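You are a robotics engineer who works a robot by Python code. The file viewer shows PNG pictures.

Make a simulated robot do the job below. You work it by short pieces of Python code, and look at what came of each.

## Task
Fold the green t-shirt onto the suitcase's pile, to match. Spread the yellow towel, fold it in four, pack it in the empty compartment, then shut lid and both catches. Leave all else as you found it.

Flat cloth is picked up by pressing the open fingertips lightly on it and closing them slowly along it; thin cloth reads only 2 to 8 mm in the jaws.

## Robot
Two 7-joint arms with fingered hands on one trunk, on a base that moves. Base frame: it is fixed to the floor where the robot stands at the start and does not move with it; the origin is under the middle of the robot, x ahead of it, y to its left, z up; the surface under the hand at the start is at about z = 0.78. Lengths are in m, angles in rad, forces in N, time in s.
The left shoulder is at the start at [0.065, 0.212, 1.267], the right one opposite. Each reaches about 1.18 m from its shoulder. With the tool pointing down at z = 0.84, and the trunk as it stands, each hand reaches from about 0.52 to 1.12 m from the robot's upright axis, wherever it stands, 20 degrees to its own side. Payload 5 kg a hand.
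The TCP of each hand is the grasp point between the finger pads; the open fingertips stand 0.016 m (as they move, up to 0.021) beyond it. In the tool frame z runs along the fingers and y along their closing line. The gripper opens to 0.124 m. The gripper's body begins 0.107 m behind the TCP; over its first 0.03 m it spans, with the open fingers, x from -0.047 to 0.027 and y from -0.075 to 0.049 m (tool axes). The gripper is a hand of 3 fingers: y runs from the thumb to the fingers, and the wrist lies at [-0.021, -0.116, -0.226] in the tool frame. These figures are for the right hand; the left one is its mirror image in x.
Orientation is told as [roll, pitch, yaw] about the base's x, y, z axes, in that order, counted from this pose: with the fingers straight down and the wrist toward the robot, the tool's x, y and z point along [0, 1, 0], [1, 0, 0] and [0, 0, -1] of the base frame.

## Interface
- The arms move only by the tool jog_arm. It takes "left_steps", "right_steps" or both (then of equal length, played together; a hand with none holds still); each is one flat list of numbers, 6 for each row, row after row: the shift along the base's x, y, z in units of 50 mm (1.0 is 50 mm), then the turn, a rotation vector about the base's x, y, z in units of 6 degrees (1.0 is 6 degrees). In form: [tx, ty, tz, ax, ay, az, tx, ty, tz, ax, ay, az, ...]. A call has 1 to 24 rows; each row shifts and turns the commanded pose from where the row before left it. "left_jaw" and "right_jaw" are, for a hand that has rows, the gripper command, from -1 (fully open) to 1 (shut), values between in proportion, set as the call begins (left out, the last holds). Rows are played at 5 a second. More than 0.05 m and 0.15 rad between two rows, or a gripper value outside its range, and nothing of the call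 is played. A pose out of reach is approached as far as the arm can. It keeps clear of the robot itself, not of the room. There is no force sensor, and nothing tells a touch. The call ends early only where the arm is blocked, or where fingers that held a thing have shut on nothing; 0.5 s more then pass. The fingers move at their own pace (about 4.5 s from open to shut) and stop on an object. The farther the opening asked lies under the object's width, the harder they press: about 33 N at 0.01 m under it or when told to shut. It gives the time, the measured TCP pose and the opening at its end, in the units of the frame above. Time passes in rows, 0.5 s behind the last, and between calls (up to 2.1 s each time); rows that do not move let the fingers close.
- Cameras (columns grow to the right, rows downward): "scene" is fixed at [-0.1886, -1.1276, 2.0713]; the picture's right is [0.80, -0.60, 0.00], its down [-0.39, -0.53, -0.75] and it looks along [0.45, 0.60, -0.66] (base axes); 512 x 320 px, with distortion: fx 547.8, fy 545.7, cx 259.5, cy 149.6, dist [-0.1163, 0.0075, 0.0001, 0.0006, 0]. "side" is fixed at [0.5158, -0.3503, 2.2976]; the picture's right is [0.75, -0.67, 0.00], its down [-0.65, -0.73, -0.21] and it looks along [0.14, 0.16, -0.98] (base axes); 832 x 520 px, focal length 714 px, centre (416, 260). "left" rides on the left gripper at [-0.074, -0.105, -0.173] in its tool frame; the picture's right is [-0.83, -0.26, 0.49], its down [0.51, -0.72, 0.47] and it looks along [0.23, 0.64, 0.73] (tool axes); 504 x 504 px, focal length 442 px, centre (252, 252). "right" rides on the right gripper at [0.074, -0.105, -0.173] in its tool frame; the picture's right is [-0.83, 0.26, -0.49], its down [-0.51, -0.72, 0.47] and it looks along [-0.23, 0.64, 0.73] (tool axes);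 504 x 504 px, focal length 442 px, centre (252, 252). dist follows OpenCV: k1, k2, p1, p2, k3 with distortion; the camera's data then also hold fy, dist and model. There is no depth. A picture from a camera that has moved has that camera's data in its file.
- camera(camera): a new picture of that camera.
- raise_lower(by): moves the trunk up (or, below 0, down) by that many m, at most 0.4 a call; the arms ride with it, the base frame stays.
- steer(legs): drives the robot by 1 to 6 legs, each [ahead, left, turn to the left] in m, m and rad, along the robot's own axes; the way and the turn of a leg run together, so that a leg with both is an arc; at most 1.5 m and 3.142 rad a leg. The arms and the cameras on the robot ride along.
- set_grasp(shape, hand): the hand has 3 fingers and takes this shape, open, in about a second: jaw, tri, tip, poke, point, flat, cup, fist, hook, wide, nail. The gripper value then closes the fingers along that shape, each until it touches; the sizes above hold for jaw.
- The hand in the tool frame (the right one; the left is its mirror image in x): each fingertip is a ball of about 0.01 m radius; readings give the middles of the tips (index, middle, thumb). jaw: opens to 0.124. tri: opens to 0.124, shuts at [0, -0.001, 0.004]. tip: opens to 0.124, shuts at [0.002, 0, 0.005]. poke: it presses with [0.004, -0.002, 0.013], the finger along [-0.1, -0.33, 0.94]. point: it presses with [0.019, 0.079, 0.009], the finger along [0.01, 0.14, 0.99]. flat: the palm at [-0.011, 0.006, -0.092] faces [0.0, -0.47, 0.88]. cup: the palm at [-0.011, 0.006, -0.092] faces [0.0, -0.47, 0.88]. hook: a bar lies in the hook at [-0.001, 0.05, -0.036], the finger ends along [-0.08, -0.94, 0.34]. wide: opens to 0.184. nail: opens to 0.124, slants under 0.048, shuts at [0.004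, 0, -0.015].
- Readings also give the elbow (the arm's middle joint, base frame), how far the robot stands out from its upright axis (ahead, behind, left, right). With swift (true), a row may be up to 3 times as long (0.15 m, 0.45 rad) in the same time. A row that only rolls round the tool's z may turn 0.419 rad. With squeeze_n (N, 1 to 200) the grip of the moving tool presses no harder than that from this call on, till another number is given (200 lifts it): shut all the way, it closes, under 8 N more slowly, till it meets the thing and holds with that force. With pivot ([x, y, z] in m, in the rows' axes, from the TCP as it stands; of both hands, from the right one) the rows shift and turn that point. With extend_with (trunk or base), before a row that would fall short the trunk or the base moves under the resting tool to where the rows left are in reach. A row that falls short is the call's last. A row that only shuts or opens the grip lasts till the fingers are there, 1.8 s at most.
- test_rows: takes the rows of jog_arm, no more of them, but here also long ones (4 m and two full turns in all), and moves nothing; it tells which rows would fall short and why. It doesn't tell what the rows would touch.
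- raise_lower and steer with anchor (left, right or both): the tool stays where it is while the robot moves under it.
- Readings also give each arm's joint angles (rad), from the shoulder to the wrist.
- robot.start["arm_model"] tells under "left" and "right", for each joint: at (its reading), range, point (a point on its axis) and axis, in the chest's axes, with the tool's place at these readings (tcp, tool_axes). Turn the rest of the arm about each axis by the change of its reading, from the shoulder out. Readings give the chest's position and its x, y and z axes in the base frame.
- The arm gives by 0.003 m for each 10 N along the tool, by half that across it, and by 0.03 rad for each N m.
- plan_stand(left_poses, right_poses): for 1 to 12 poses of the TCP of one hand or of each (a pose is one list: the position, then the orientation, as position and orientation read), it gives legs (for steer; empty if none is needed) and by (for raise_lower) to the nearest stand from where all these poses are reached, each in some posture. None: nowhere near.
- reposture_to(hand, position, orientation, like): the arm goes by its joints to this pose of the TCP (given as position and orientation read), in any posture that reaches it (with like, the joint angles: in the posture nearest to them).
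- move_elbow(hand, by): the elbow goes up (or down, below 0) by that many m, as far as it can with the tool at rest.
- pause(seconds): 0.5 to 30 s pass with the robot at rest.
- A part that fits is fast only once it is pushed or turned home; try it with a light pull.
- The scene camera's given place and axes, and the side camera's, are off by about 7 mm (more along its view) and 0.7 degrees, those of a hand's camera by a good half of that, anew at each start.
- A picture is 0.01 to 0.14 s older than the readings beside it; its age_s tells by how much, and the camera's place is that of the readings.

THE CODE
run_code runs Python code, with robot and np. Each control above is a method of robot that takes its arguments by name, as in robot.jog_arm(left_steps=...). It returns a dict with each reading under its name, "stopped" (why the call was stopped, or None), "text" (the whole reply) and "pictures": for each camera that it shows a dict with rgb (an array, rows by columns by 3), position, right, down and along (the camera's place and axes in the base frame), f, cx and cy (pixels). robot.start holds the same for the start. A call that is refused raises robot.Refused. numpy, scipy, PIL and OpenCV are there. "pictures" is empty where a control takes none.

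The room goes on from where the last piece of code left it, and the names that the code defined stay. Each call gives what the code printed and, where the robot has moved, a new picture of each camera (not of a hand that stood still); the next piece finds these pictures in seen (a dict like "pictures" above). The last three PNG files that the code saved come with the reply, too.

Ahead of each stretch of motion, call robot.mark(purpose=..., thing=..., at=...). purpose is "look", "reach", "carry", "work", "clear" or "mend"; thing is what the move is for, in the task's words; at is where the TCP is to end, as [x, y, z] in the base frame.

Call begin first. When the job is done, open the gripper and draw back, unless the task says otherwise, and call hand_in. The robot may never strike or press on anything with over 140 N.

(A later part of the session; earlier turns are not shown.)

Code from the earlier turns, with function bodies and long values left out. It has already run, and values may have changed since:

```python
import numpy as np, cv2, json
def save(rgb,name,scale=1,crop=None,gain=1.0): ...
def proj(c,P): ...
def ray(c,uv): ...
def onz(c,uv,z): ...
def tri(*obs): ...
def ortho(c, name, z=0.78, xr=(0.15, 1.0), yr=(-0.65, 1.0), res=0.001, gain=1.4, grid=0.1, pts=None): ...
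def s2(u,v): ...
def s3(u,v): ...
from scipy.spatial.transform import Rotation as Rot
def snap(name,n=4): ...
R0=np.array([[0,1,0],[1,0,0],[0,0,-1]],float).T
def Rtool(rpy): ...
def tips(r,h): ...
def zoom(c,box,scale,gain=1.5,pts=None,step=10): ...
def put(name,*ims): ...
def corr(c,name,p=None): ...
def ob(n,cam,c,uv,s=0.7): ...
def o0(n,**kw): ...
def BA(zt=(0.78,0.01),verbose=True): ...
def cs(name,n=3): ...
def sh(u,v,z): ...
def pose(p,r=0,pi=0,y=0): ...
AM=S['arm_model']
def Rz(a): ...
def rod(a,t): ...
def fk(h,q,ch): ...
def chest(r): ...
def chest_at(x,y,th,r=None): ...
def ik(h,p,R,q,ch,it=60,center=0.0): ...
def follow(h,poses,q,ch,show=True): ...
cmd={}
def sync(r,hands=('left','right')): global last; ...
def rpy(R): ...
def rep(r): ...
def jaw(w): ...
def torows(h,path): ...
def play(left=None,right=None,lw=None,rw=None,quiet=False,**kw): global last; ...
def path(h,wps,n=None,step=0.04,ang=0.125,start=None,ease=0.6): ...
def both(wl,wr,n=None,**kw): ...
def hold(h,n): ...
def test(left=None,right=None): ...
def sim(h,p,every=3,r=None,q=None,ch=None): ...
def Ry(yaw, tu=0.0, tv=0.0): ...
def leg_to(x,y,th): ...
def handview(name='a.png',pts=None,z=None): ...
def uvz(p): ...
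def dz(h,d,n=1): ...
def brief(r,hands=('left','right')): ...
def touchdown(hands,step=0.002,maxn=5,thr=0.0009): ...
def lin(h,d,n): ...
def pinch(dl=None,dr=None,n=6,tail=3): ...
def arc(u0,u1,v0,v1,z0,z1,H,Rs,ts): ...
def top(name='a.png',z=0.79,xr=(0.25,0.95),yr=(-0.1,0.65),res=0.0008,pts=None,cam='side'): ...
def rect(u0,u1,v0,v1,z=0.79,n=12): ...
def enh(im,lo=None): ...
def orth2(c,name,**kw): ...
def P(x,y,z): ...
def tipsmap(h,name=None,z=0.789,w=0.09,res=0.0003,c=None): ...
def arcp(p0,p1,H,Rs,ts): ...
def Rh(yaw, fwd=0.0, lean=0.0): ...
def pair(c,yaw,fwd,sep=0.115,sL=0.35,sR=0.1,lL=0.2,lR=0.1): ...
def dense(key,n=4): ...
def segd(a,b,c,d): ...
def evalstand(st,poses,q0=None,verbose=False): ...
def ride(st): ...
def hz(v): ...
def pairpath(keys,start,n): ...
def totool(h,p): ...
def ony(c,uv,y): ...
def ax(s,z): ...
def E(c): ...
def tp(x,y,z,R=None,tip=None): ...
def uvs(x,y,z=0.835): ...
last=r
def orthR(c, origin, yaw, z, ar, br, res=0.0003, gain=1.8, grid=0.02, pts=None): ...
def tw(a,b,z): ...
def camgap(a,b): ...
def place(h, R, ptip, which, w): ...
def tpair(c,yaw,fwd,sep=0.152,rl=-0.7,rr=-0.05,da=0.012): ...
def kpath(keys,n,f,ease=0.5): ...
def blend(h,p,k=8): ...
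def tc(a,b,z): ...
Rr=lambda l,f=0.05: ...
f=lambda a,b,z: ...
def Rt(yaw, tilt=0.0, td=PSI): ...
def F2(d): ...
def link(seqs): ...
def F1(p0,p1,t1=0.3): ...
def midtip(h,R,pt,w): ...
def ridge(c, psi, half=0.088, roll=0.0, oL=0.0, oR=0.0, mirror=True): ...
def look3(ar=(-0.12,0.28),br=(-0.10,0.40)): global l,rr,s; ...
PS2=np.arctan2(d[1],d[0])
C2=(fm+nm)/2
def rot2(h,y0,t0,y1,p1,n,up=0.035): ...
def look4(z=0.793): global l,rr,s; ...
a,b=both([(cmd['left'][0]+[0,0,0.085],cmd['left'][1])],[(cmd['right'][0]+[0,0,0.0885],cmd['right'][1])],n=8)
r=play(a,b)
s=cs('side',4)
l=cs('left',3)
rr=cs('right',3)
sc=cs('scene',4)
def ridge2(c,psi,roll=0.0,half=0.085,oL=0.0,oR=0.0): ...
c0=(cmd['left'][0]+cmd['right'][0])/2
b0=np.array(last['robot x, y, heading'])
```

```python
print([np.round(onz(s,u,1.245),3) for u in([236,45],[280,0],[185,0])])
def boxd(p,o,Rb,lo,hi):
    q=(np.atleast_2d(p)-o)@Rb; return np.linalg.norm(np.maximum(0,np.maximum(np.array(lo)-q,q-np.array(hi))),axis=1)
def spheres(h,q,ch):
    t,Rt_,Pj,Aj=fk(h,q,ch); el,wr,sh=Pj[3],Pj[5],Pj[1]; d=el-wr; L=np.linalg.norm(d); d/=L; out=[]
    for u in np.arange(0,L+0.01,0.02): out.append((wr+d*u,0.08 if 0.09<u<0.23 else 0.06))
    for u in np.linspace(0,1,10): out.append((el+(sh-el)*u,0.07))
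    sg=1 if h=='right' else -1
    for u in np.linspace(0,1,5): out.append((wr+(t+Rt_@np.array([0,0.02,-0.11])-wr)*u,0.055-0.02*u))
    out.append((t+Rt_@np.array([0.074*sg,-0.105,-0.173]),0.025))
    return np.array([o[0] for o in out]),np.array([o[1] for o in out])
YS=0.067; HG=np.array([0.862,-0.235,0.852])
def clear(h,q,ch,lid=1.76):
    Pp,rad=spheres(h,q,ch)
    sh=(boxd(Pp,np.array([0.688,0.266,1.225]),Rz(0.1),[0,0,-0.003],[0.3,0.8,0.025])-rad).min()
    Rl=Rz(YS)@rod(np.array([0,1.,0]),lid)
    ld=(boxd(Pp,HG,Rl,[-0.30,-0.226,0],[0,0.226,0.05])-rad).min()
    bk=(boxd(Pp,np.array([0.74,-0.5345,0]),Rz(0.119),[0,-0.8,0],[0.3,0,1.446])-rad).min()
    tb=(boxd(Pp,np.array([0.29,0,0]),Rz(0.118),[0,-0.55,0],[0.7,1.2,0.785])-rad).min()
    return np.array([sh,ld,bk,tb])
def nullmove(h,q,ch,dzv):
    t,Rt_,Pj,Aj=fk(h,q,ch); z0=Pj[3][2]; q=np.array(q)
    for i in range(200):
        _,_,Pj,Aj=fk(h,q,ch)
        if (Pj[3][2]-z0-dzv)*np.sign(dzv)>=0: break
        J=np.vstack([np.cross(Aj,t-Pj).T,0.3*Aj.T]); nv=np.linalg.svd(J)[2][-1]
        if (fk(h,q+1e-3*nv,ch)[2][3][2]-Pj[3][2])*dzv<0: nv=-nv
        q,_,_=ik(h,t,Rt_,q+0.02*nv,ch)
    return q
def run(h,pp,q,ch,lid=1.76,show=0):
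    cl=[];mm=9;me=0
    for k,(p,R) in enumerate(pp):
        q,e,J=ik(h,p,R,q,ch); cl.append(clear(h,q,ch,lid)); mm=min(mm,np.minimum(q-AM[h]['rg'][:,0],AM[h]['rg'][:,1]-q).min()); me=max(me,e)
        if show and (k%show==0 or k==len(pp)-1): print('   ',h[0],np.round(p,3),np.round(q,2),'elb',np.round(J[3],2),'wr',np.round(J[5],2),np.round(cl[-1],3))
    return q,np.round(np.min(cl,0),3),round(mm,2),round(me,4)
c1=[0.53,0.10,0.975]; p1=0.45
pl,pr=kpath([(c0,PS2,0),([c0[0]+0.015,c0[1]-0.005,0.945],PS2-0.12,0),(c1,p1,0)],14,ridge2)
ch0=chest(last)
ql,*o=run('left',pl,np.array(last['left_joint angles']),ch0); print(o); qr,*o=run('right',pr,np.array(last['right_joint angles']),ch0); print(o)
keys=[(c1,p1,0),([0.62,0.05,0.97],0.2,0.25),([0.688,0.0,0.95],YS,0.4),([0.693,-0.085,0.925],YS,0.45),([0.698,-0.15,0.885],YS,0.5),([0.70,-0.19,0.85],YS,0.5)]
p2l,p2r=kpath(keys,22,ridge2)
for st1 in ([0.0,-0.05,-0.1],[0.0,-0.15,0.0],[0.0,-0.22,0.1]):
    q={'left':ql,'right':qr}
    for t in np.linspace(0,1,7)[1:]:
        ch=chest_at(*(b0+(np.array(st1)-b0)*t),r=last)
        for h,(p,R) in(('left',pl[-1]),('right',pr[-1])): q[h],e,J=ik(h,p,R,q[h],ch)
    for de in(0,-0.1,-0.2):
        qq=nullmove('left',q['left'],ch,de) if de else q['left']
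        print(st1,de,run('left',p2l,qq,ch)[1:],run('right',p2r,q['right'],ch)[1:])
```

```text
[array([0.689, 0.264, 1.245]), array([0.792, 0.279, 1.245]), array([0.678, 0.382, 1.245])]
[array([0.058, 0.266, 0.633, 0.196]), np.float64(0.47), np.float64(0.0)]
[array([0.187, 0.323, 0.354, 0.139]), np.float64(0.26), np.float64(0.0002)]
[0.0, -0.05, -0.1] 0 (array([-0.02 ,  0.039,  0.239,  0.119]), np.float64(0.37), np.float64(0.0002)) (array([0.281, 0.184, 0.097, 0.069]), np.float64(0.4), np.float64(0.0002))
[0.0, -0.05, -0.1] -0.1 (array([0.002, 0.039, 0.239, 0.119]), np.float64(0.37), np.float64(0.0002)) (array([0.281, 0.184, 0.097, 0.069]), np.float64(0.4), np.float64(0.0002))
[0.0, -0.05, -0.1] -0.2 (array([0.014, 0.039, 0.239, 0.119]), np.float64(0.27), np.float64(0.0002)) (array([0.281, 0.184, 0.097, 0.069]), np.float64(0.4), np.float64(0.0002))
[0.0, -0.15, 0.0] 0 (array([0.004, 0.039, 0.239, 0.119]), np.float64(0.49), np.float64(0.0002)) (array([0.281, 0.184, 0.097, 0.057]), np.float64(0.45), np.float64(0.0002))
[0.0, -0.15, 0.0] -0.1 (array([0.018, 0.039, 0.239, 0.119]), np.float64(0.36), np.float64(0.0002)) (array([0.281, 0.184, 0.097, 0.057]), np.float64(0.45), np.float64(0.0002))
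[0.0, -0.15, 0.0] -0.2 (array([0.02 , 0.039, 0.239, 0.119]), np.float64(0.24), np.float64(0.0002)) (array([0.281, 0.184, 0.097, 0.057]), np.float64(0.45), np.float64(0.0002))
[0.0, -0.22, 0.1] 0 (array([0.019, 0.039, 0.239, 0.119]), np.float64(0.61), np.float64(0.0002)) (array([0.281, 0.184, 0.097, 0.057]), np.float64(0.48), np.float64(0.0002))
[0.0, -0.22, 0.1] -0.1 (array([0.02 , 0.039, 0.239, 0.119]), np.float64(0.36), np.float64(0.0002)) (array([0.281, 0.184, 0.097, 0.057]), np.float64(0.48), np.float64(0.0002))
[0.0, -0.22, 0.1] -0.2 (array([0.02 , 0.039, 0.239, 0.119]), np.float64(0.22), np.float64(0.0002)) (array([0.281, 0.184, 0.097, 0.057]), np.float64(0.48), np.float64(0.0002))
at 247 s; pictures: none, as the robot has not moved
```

```python
c1=[0.53,0.075,0.975]; p1=0.42; st1=[0.0,-0.2,0.08]
pl,pr=kpath([(c0,PS2,0),([c0[0]+0.012,c0[1]-0.008,0.945],PS2-0.1,0.02),(c1,p1,0.25)],16,ridge2)
ql,*o=run('left',pl,np.array(last['left_joint angles']),ch0,show=15); print(o); qr,*o=run('right',pr,np.array(last['right_joint angles']),ch0,show=15); print(o)
keys=[(c1,p1,0.25),([0.62,0.035,0.968],0.17,0.38),([0.688,0.005,0.955],YS,0.42),([0.693,-0.085,0.925],YS,0.45),([0.698,-0.15,0.885],YS,0.5),([0.70,-0.19,0.85],YS,0.5)]
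p2l,p2r=kpath(keys,22,ridge2)
q={'left':ql,'right':qr}
for t in np.linspace(0,1,7)[1:]:
    ch=chest_at(*(b0+(np.array(st1)-b0)*t),r=last)
    for h,(p,R) in(('left',pl[-1]),('right',pr[-1])): q[h],e,J=ik(h,p,R,q[h],ch)
print(run('left',p2l,q['left'],ch,show=4)[1:],run('right',p2r,q['right'],ch,show=7)[1:],camgap(pl,pr).min())
robot.mark(purpose='carry',thing='yellow towel',at=[0.785,-0.185,0.85])
r=play(pl,pr); brief(r)
s=cs('side',4); l=cs('left',3); rr=cs('right',3); sc=cs('scene',4)
put('a.png',zoom(s,(170,130,420,380),3.5,step=0),zoom(sc,(150,70,290,210),6,step=0))
put('b.png',zoom(E(l),(0,0,504,504),1.5,gain=1.1,step=0),zoom(E(rr),(0,0,504,504),1.5,gain=1.1,step=0))
```

```text
l [0.461 0.298 0.905] [ 1.68  0.68 -1.51  2.04  0.93 -0.98  0.6 ] elb [0.06 0.69 1.14] wr [0.36 0.37 1.13] [0.255 0.46  0.832 0.195]
    l [0.608 0.11  0.975] [ 1.89  0.04 -1.51  1.33  1.58 -1.2  -0.34] elb [0.28 0.48 1.21] wr [0.6  0.18 1.22] [0.065 0.236 0.58  0.258]
[array([0.063, 0.236, 0.58 , 0.195]), np.float64(0.44), np.float64(0.0)]
    r [0.392 0.143 0.905] [ 1.05  0.78 -0.68  2.04  1.71 -1.75 -1.23] elb [ 0.37 -0.29  0.99] wr [0.51 0.11 1.13] [0.193 0.329 0.375 0.139]
    r [0.452 0.04  0.975] [ 0.62  1.15 -0.17  2.09  1.98 -1.28 -1.01] elb [ 0.28 -0.45  1.08] wr [ 0.54 -0.11  1.16] [0.321 0.304 0.336 0.227]
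[array([0.187, 0.304, 0.336, 0.139]), np.float64(0.26), np.float64(0.0002)]
    l [0.616 0.105 0.975] [ 1.83  1.09 -1.46  1.94  1.66 -1.19 -0.45] elb [0.27 0.44 1.23] wr [0.61 0.17 1.22] [0.064 0.227 0.571 0.257]
    l [0.659 0.076 0.972] [ 1.86  0.94 -1.48  1.81  1.66 -1.28 -0.55] elb [0.33 0.41 1.23] wr [0.67 0.12 1.22] [0.044 0.179 0.53  0.251]
    l [0.746 0.03  0.963] [ 1.88  0.7  -1.5   1.52  1.66 -1.36 -0.75] elb [0.42 0.33 1.22] wr [0.77 0.06 1.21] [0.039 0.096 0.466 0.237]
    l [ 0.777 -0.058  0.933] [ 1.87  0.51 -1.54  1.4   1.61 -1.35 -0.72] elb [0.47 0.25 1.21] wr [ 0.8  -0.04  1.19] [0.093 0.055 0.371 0.206]
    l [ 0.782 -0.138  0.89 ] [ 1.85  0.34 -1.59  1.3   1.55 -1.32 -0.64] elb [0.5  0.18 1.19] wr [ 0.8  -0.14  1.14] [0.139 0.045 0.286 0.159]
    l [ 0.785 -0.177  0.857] [ 1.81  0.26 -1.61  1.23  1.53 -1.29 -0.62] elb [0.51 0.14 1.18] wr [ 0.81 -0.18  1.11] [0.153 0.04  0.246 0.125]
    l [ 0.785 -0.184  0.85 ] [ 1.81  0.25 -1.61  1.22  1.52 -1.28 -0.62] elb [0.51 0.14 1.17] wr [ 0.81 -0.18  1.1 ] [0.157 0.039 0.239 0.119]
    r [0.459 0.039 0.975] [ 1.2   0.29 -0.93  2.01  1.41 -1.33 -0.52] elb [ 0.44 -0.49  0.95] wr [ 0.54 -0.11  1.16] [0.319 0.301 0.239 0.092]
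    r [0.548 0.018 0.967] [ 1.13  0.35 -0.81  1.94  1.38 -1.18 -0.54] elb [ 0.41 -0.52  0.93] wr [ 0.6  -0.17  1.13] [0.303 0.247 0.222 0.076]
    r [ 0.61  -0.116  0.912] [ 0.97  0.55 -0.63  1.88  1.6  -1.12 -0.84] elb [ 0.34 -0.62  0.92] wr [ 0.65 -0.32  1.06] [0.433 0.197 0.139 0.084]
    r [ 0.615 -0.196  0.85 ] [ 0.84  0.63 -0.55  1.8   1.74 -1.14 -1.08] elb [ 0.29 -0.66  0.92] wr [ 0.65 -0.41  0.99] [0.534 0.184 0.097 0.088]
(array([0.039, 0.039, 0.239, 0.119]), np.float64(0.58), np.float64(0.0002)) (array([0.3  , 0.184, 0.097, 0.073]), np.float64(0.5), np.float64(0.0002)) 0.059
t 251.0 stopped None base [-0.1297, 0.0652, 0.449] chest z 1.2756
  left [0.6075, 0.1081, 0.975] [0.0, 0.22, -1.148] w 0.0 d [-0.0001 -0.0016  0.    ] tipz [0.9692 0.9708 0.9749] elb [0.28 0.48 1.21] q [ 1.88  0.04 -1.5   1.33  1.58 -1.2  -0.34]
  right [0.4521, 0.0404, 0.9757] [0.002, -0.265, 1.995] w 0.0 d [-0.0003  0.0001  0.0007] tipz [0.9717 0.9715 0.9676] elb [ 0.28 -0.45  1.08] q [ 0.63  1.15 -0.18  2.08  1.98 -1.28 -1.02]
l cmdz 0.9750 d [-0.1 -1.6  0. ] ori [-5. -2.  3.] tips [5.1 4.2 3.8] | r cmdz 0.9750 d [-0.3  0.1  0.7] ori [-1.  2.  5.] tips [5.3 5.6 3.8]
at 252 s; pictures: scene, right, left, side, a.png, b.png
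```

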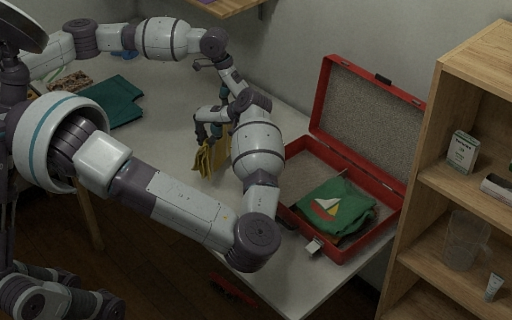

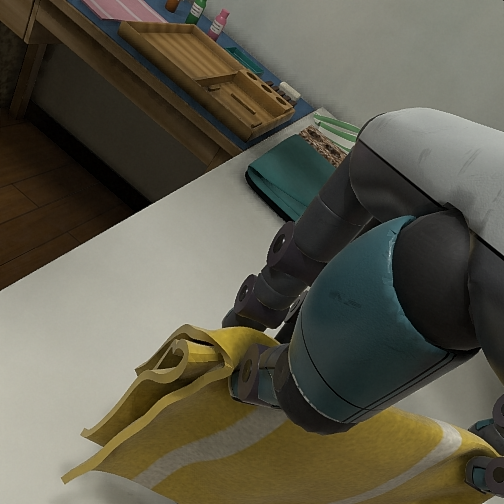

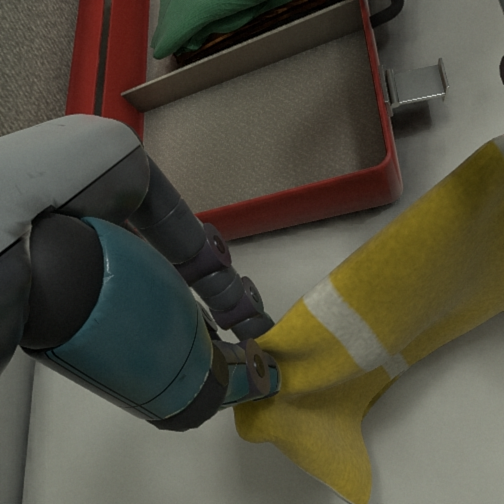

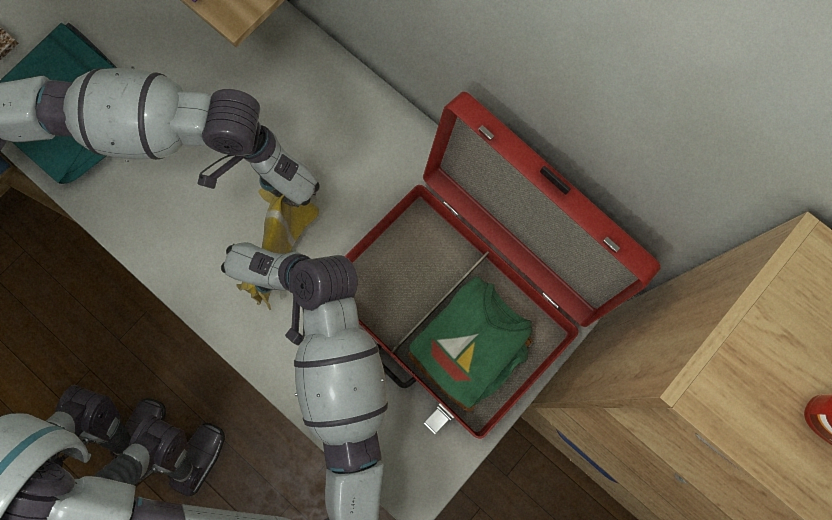

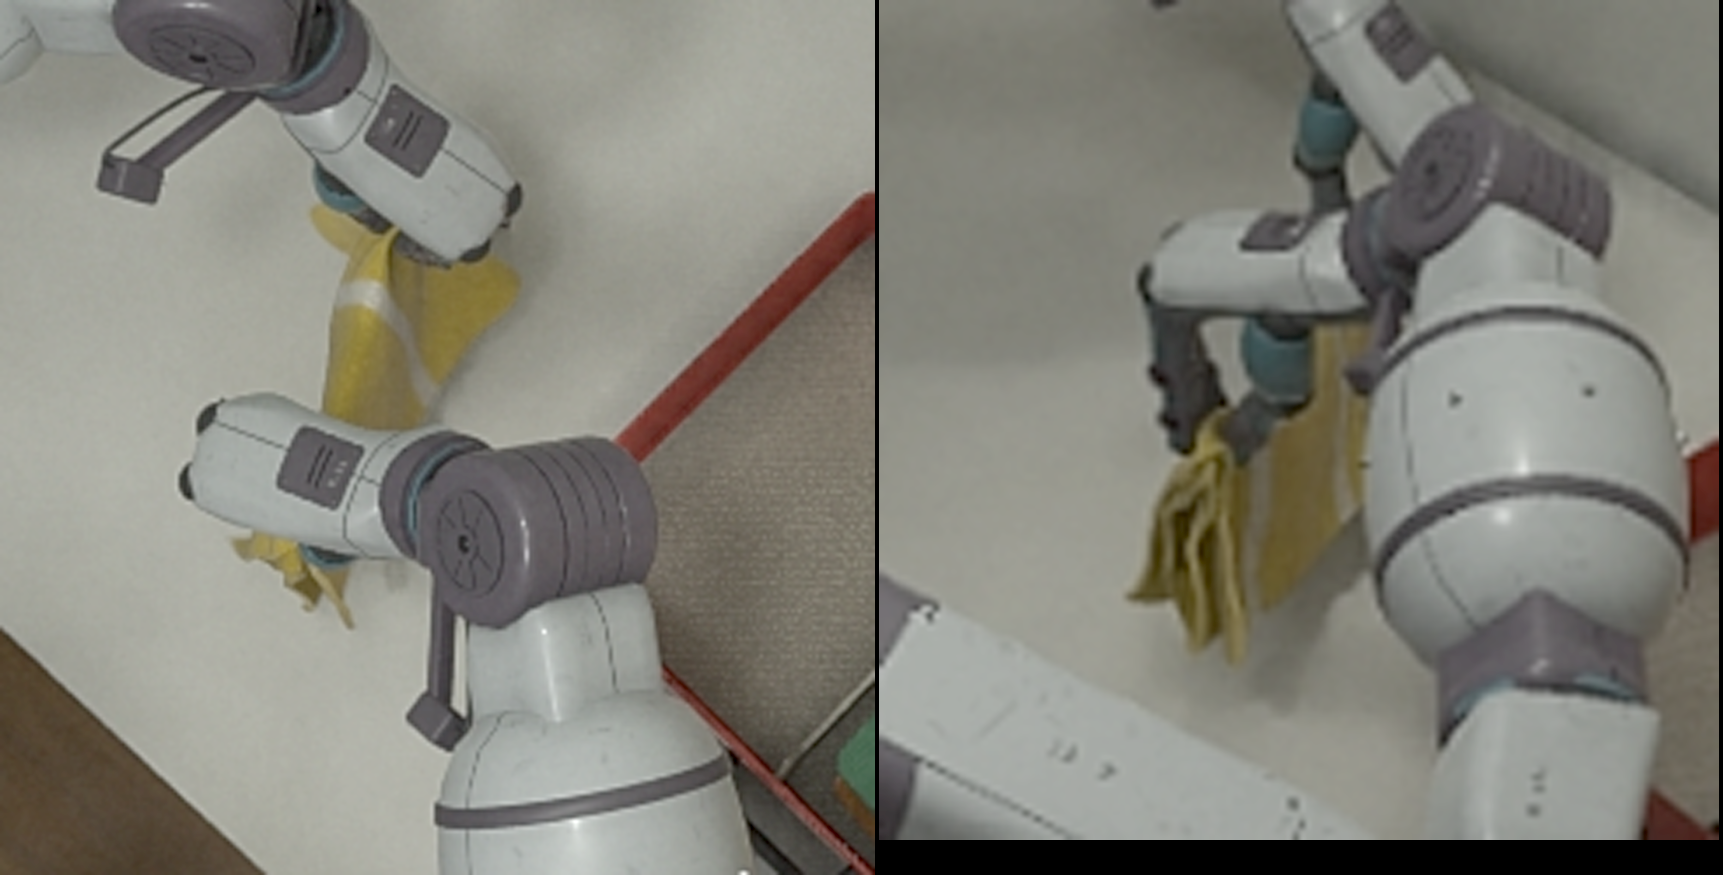

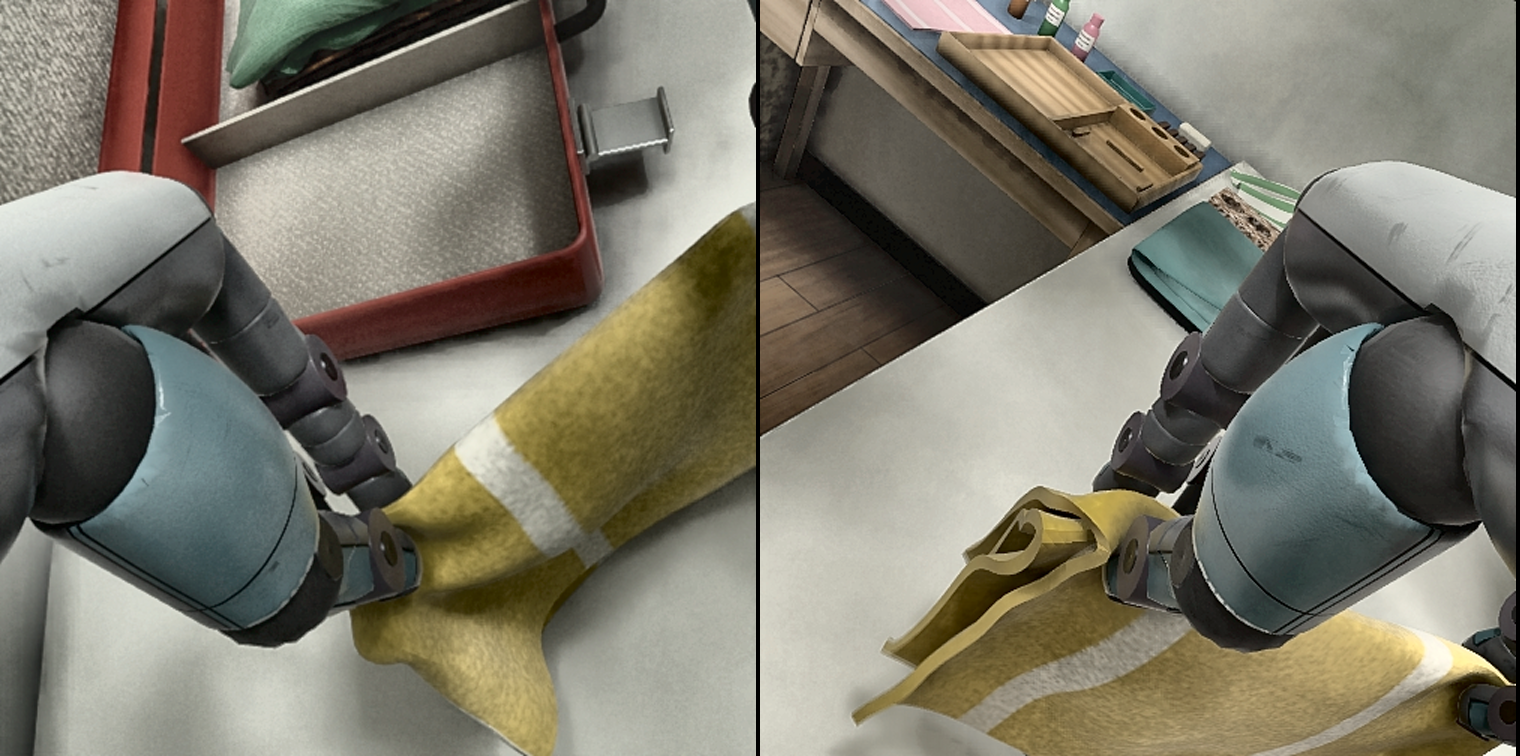

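```python
old={h:cmd[h] for h in cmd}
leg=leg_to(*st1); print(leg)
r=robot.steer(legs=[leg],anchor='both'); print(r['text'][:400]); sync(r); rep(r)
for h in old: print(h,np.round(cmd[h][0]-old[h][0],4),np.round(Rot.from_matrix(cmd[h][1]@old[h][1].T).as_rotvec(),3))
print(np.linalg.norm(cmd['left'][0]-cmd['right'][0]))
s=cs('side',4); l=cs('left',3); rr=cs('right',3); sc=cs('scene',4)
put('a.png',zoom(s,(170,130,420,380),3.5,step=0),zoom(sc,(150,70,290,210),6,step=0))
ortho(s,'b.png',z=0.851,xr=(0.45,1.0),yr=(-0.55,0.2),res=0.0008,grid=0.05)
ortho(l,'c.png',z=0.851,xr=(0.45,1.0),yr=(-0.35,0.2),res=0.0008,grid=0.05)
```

```text
[0.056177281328758114, -0.29153544708122764, -0.369]
time_s: 259.1
left_position: [0.6053, 0.1154, 0.9747]
left_orientation: [0.0, 0.225, -1.142]
left_gripper_width: 0.0
left_shape: jaw
left_fingertips: [[-0.0076, 0.0038, 0.0051], [0.0178, 0.0007, 0.0035], [-0.0014, -0.0165, 0.0038]]
left_joint angles: [1.834, 1.119, -1.466, 1.962, 1.658, -1.169, -0.433]
left_elbow: [0.2501, 0.4541, 1.2298]
right_position: [0.451, 0.046, 0.9747]
right_orientation: [
t 259.1 stopped None base [0.0099, -0.1999, 0.09] chest z 1.2751
  left [0.6053, 0.1154, 0.9747] [0.0, 0.225, -1.142] w 0.0 d [0. 0. 0.] tipz [0.9689 0.9711 0.9747] elb [0.25 0.45 1.23] q [ 1.83  1.12 -1.47  1.96  1.66 -1.17 -0.43]
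  right [0.451, 0.046, 0.9747] [-0.002, -0.265, 2.0] w 0.0 d [0. 0. 0.] tipz [0.9706 0.9706 0.9666] elb [ 0.44 -0.47  0.94] q [ 1.19  0.27 -0.92  2.02  1.4  -1.36 -0.53]
left [-0.0023  0.0057 -0.0003] [-0.     0.     0.009]
right [-0.0014  0.0057 -0.0003] [ 0.001 -0.002  0.009]
0.16918879986571211
at 260 s; pictures: scene, right, left, side, a.png, b.png, c.png
```

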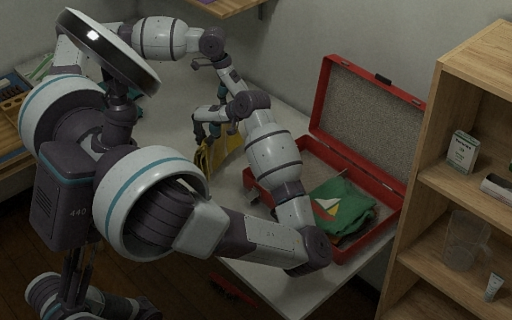

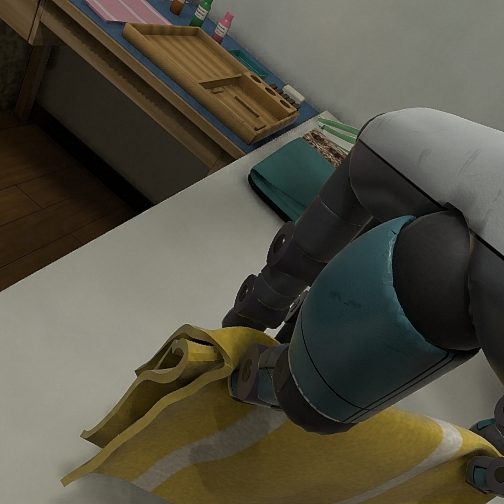

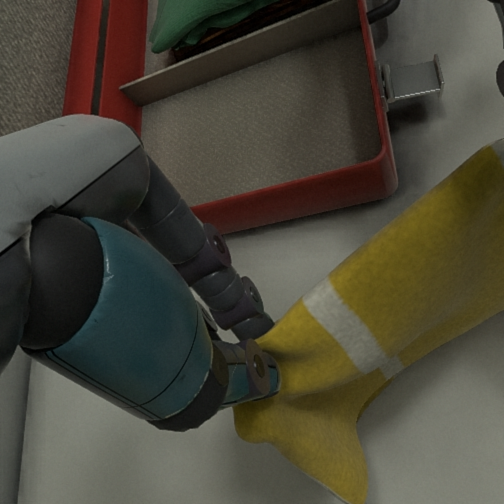

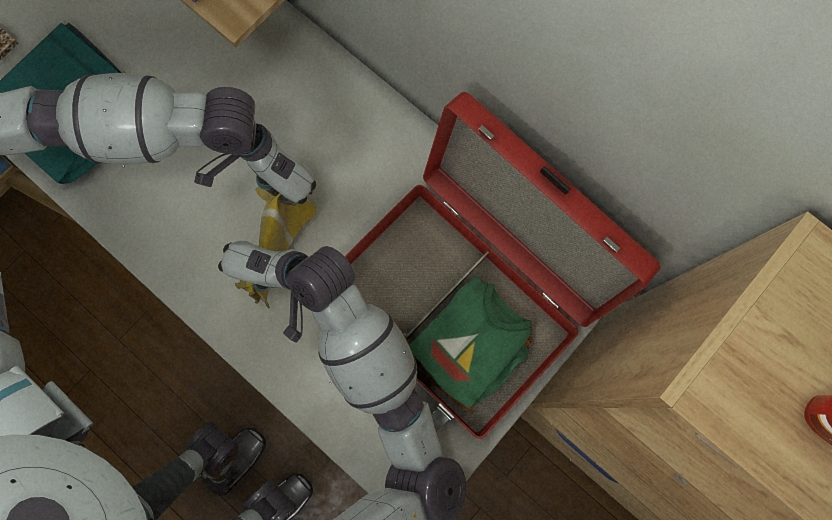

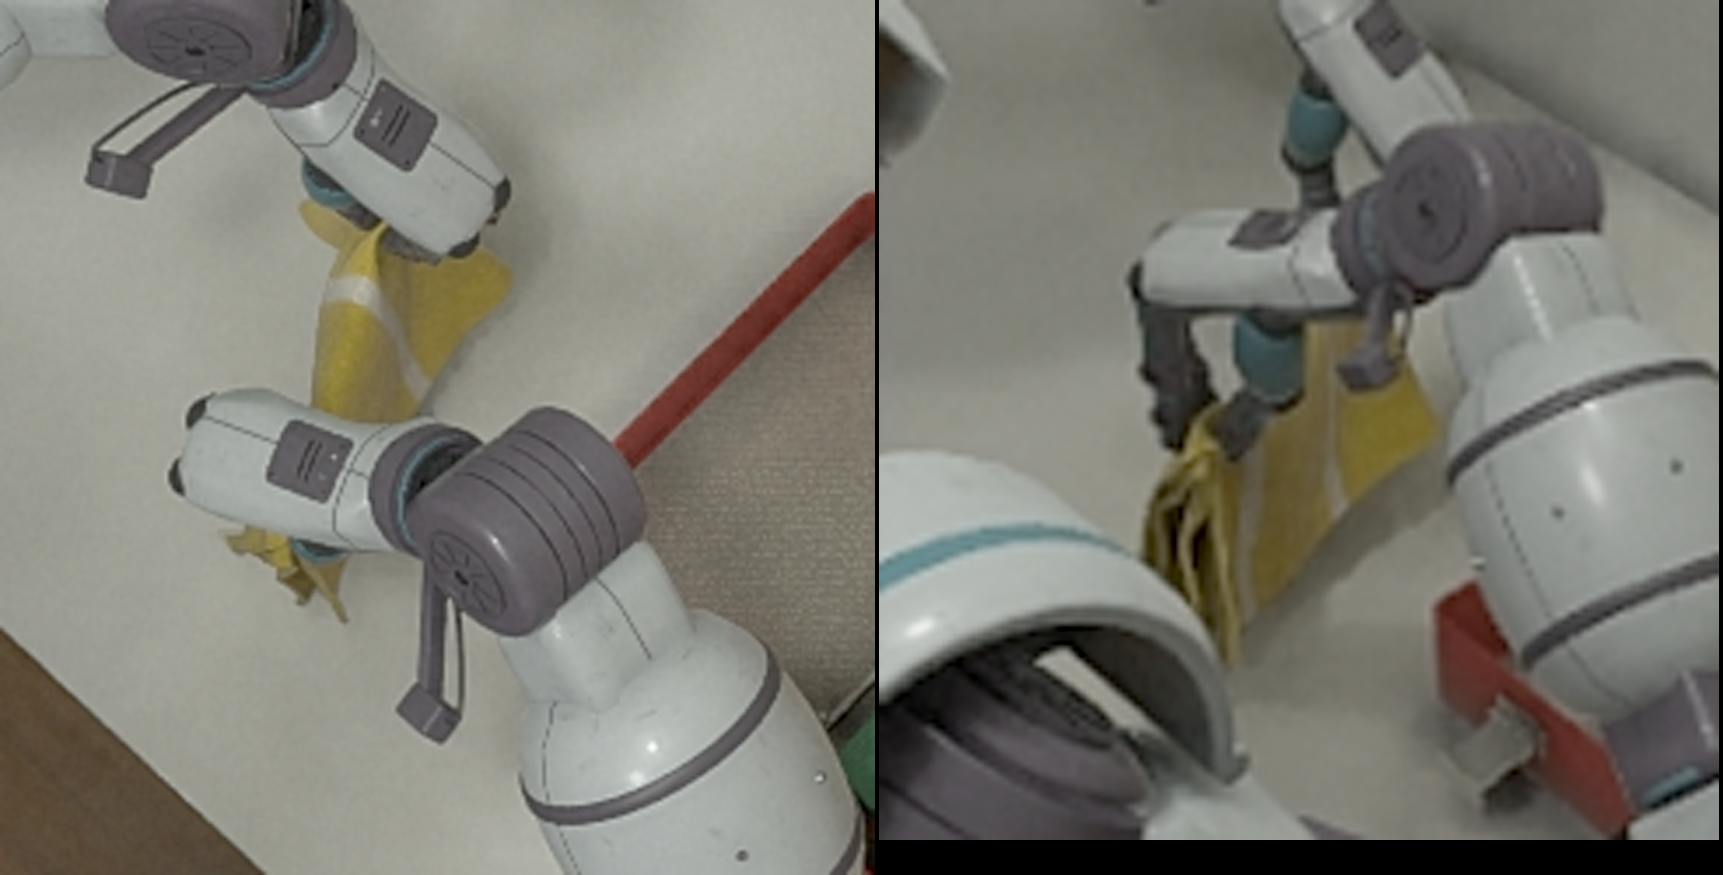

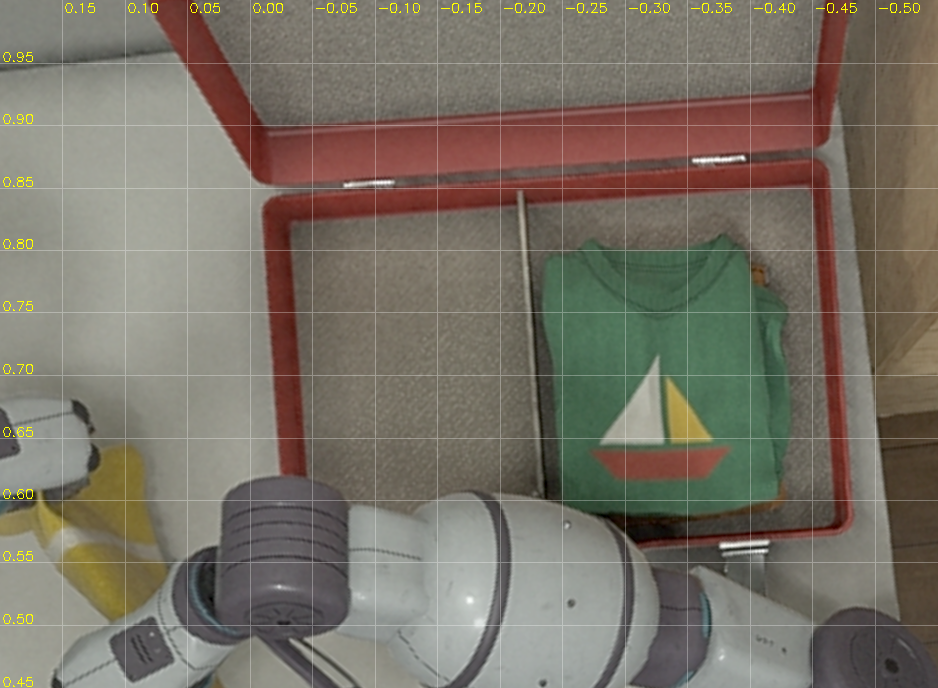

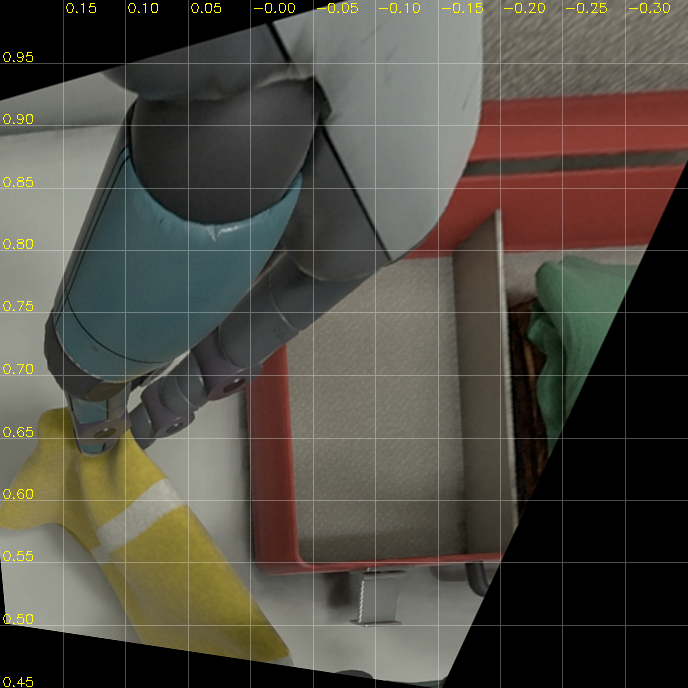

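```python
cc=(cmd['left'][0]+cmd['right'][0])/2; ps=0.429; n=np.array([np.cos(ps),np.sin(ps),0]); m=np.array([-np.sin(ps),np.cos(ps),0])
for nm,obs in(('far right',[(s,(315.7,207.1)),(sc,(243,141.7))]),('near right outer',[(s,(268.6,306.6)),(sc,(209.5,180.8)),(rr,(62,481))]),('near right inner',[(s,(256,302)),(rr,(81,435))]),('far left',[(s,(256,189)),(l,(366,503))])):
    try: p=tri(*obs)
    except Exception as e: p=tri(obs)
    print(nm,p); p=p[0] if isinstance(p,tuple) else p
    print('   ',np.round([(p-cc)@n,(p-cc)@m,(p-cc)[2]],3))
```

```text
far right (array([0.6453, 0.0995, 0.838 ]), [0.00028447209161834184, 0.00028447209161813357])
    [ 0.114 -0.032 -0.137]
near right outer (array([ 0.4343, -0.0035,  0.8481]), [0.003960177027634911, 0.003770915622730282, 0.00532648627928528])
    [-0.12  -0.038 -0.127]
near right inner (array([0.4188, 0.0276, 0.8332]), [0.0038201896284463595, 0.0038201896284464844])
    [-0.122 -0.003 -0.142]
far left (array([0.5742, 0.1981, 0.8779]), [0.0015260056132636486, 0.0015260056132636902])
    [ 0.091  0.088 -0.097]
at 260 s; pictures: none, as the robot has not moved
```

```python
def xc(y): return 0.702-(y+0.12)*np.tan(YS)
def K(y,z,roll): return ([xc(y),y,z],YS,roll)
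keys=[(list(cc),ps,0.25),([0.62,0.047,0.962],0.17,0.38),([0.69,0.015,0.946],YS,0.42),K(-0.06,0.935,0.42),K(-0.115,0.905,0.40),K(-0.143,0.874,0.38)]
p2l,p2r=kpath(keys,23,ridge2)
p2l=blend('left',p2l,6); p2r=blend('right',p2r,6)
ch=chest(last)
print(run('left',p2l,np.array(last['left_joint angles']),ch,show=4)[1:],run('right',p2r,np.array(last['right_joint angles']),ch,show=7)[1:],camgap(p2l,p2r).min())
print([np.round((a[0]+b[0])/2,3).tolist() for a,b in zip(p2l,p2r)])
```

```text
l [0.606 0.115 0.975] [ 1.84  1.11 -1.47  1.96  1.66 -1.17 -0.44] elb [0.25 0.45 1.23] wr [0.6  0.18 1.22] [0.063 0.238 0.585 0.257]
    l [0.648 0.092 0.97 ] [ 1.86  0.97 -1.48  1.83  1.66 -1.26 -0.54] elb [0.31 0.42 1.23] wr [0.66 0.14 1.22] [0.046 0.192 0.548 0.25 ]
    l [0.716 0.056 0.96 ] [ 1.88  0.78 -1.51  1.62  1.66 -1.33 -0.69] elb [0.39 0.36 1.22] wr [0.73 0.09 1.21] [0.034 0.124 0.496 0.236]
    l [ 0.779 -0.004  0.942] [ 1.88  0.57 -1.52  1.4   1.65 -1.35 -0.79] elb [0.45 0.29 1.22] wr [0.8  0.02 1.19] [0.053 0.057 0.426 0.216]
    l [ 0.785 -0.088  0.92 ] [ 1.86  0.44 -1.54  1.35  1.62 -1.31 -0.72] elb [0.48 0.23 1.2 ] wr [ 0.8  -0.06  1.17] [0.109 0.045 0.343 0.195]
    l [ 0.788 -0.127  0.888] [ 1.82  0.38 -1.55  1.31  1.6  -1.26 -0.7 ] elb [0.49 0.2  1.18] wr [ 0.81 -0.1   1.14] [0.129 0.039 0.307 0.164]
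    l [ 0.788 -0.137  0.874] [ 1.8   0.36 -1.55  1.29  1.59 -1.24 -0.71] elb [0.49 0.2  1.18] wr [ 0.81 -0.11  1.13] [0.136 0.036 0.297 0.15 ]
    r [0.452 0.046 0.975] [ 1.19  0.27 -0.92  2.02  1.4  -1.36 -0.53] elb [ 0.44 -0.47  0.94] wr [ 0.54 -0.1   1.16] [0.317 0.303 0.239 0.086]
    r [0.528 0.035 0.963] [ 1.11  0.33 -0.81  1.97  1.35 -1.21 -0.53] elb [ 0.41 -0.5   0.92] wr [ 0.58 -0.15  1.13] [0.298 0.258 0.24  0.067]
    r [ 0.613 -0.064  0.935] [ 1.04  0.47 -0.67  1.89  1.48 -1.16 -0.7 ] elb [ 0.38 -0.57  0.92] wr [ 0.65 -0.26  1.09] [0.372 0.197 0.167 0.072]
    r [ 0.618 -0.144  0.881] [ 0.94  0.58 -0.61  1.86  1.56 -1.17 -0.86] elb [ 0.34 -0.63  0.92] wr [ 0.65 -0.34  1.04] [0.462 0.188 0.126 0.09 ]
    r [ 0.619 -0.149  0.874] [ 0.94  0.59 -0.61  1.86  1.56 -1.17 -0.87] elb [ 0.34 -0.63  0.92] wr [ 0.65 -0.34  1.04] [0.469 0.187 0.124 0.092]
(array([0.033, 0.036, 0.297, 0.15 ]), np.float64(0.56), np.float64(0.0002)) (array([0.295, 0.187, 0.124, 0.066]), np.float64(0.49), np.float64(0.0002)) 0.059
[[0.529, 0.08, 0.975], [0.537, 0.078, 0.974], [0.545, 0.075, 0.973], [0.555, 0.072, 0.972], [0.567, 0.068, 0.97], [0.581, 0.063, 0.968], [0.595, 0.057, 0.966], [0.612, 0.05, 0.963], [0.631, 0.043, 0.96], [0.657, 0.035, 0.955], [0.681, 0.025, 0.95], [0.691, 0.012, 0.945], [0.694, -0.01, 0.942], [0.696, -0.036, 0.939], [0.698, -0.059, 0.935], [0.699, -0.077, 0.929], [0.7, -0.093, 0.92], [0.701, -0.107, 0.911], [0.702, -0.117, 0.903], [0.702, -0.126, 0.895], [0.703, -0.132, 0.888], [0.703, -0.138, 0.881], [0.704, -0.143, 0.874]]
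at 260 s; pictures: none, as the robot has not moved
```

```python
robot.mark(purpose='carry',thing='yellow towel',at=[float(v) for v in p2l[-1][0]])
r=play(p2l,p2r); brief(r)
def look5(z=0.80):
    global s,l,rr,sc
    s=cs('side',4); l=cs('left',3); rr=cs('right',3); sc=cs('scene',4)
    put('a.png',zoom(s,(300,160,520,380),4,step=0),zoom(sc,(230,110,370,250),6,step=0))
    put('b.png',zoom(E(l),(0,0,504,504),1.5,gain=1.1,step=0),zoom(E(rr),(0,0,504,504),1.5,gain=1.1,step=0))
    put('c.png',orthR(s,[0.698,-0.124],YS,z,(-0.18,0.18),(-0.16,0.16),res=0.0005,grid=0.04))
look5()
```

```text
t 265.2 stopped None base [0.01, -0.2, 0.09] chest z 1.2752
  left [0.7889, -0.1375, 0.8738] [0.0, 0.356, -1.501] w 0.0 d [ 0.0005 -0.0002 -0.0002] tipz [0.8677 0.8703 0.8756] elb [0.49 0.2  1.18] q [ 1.8   0.36 -1.55  1.29  1.59 -1.24 -0.7 ]
  right [0.6187, -0.1483, 0.8742] [0.003, -0.394, 1.636] w 0.0 d [-0.      0.0004  0.0002] tipz [0.8709 0.8702 0.8637] elb [ 0.34 -0.63  0.92] q [ 0.94  0.59 -0.61  1.86  1.56 -1.17 -0.87]
l cmdz 0.8740 d [ 0.5 -0.2 -0.2] ori [1. 0. 3.] tips [5.1 3.5 4. ] | r cmdz 0.8740 d [-0.   0.4  0.2] ori [-1.  3. -1.] tips [5.3 6.1 4.3]
at 265 s; pictures: scene, right, left, side, a.png, b.png, c.png
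```

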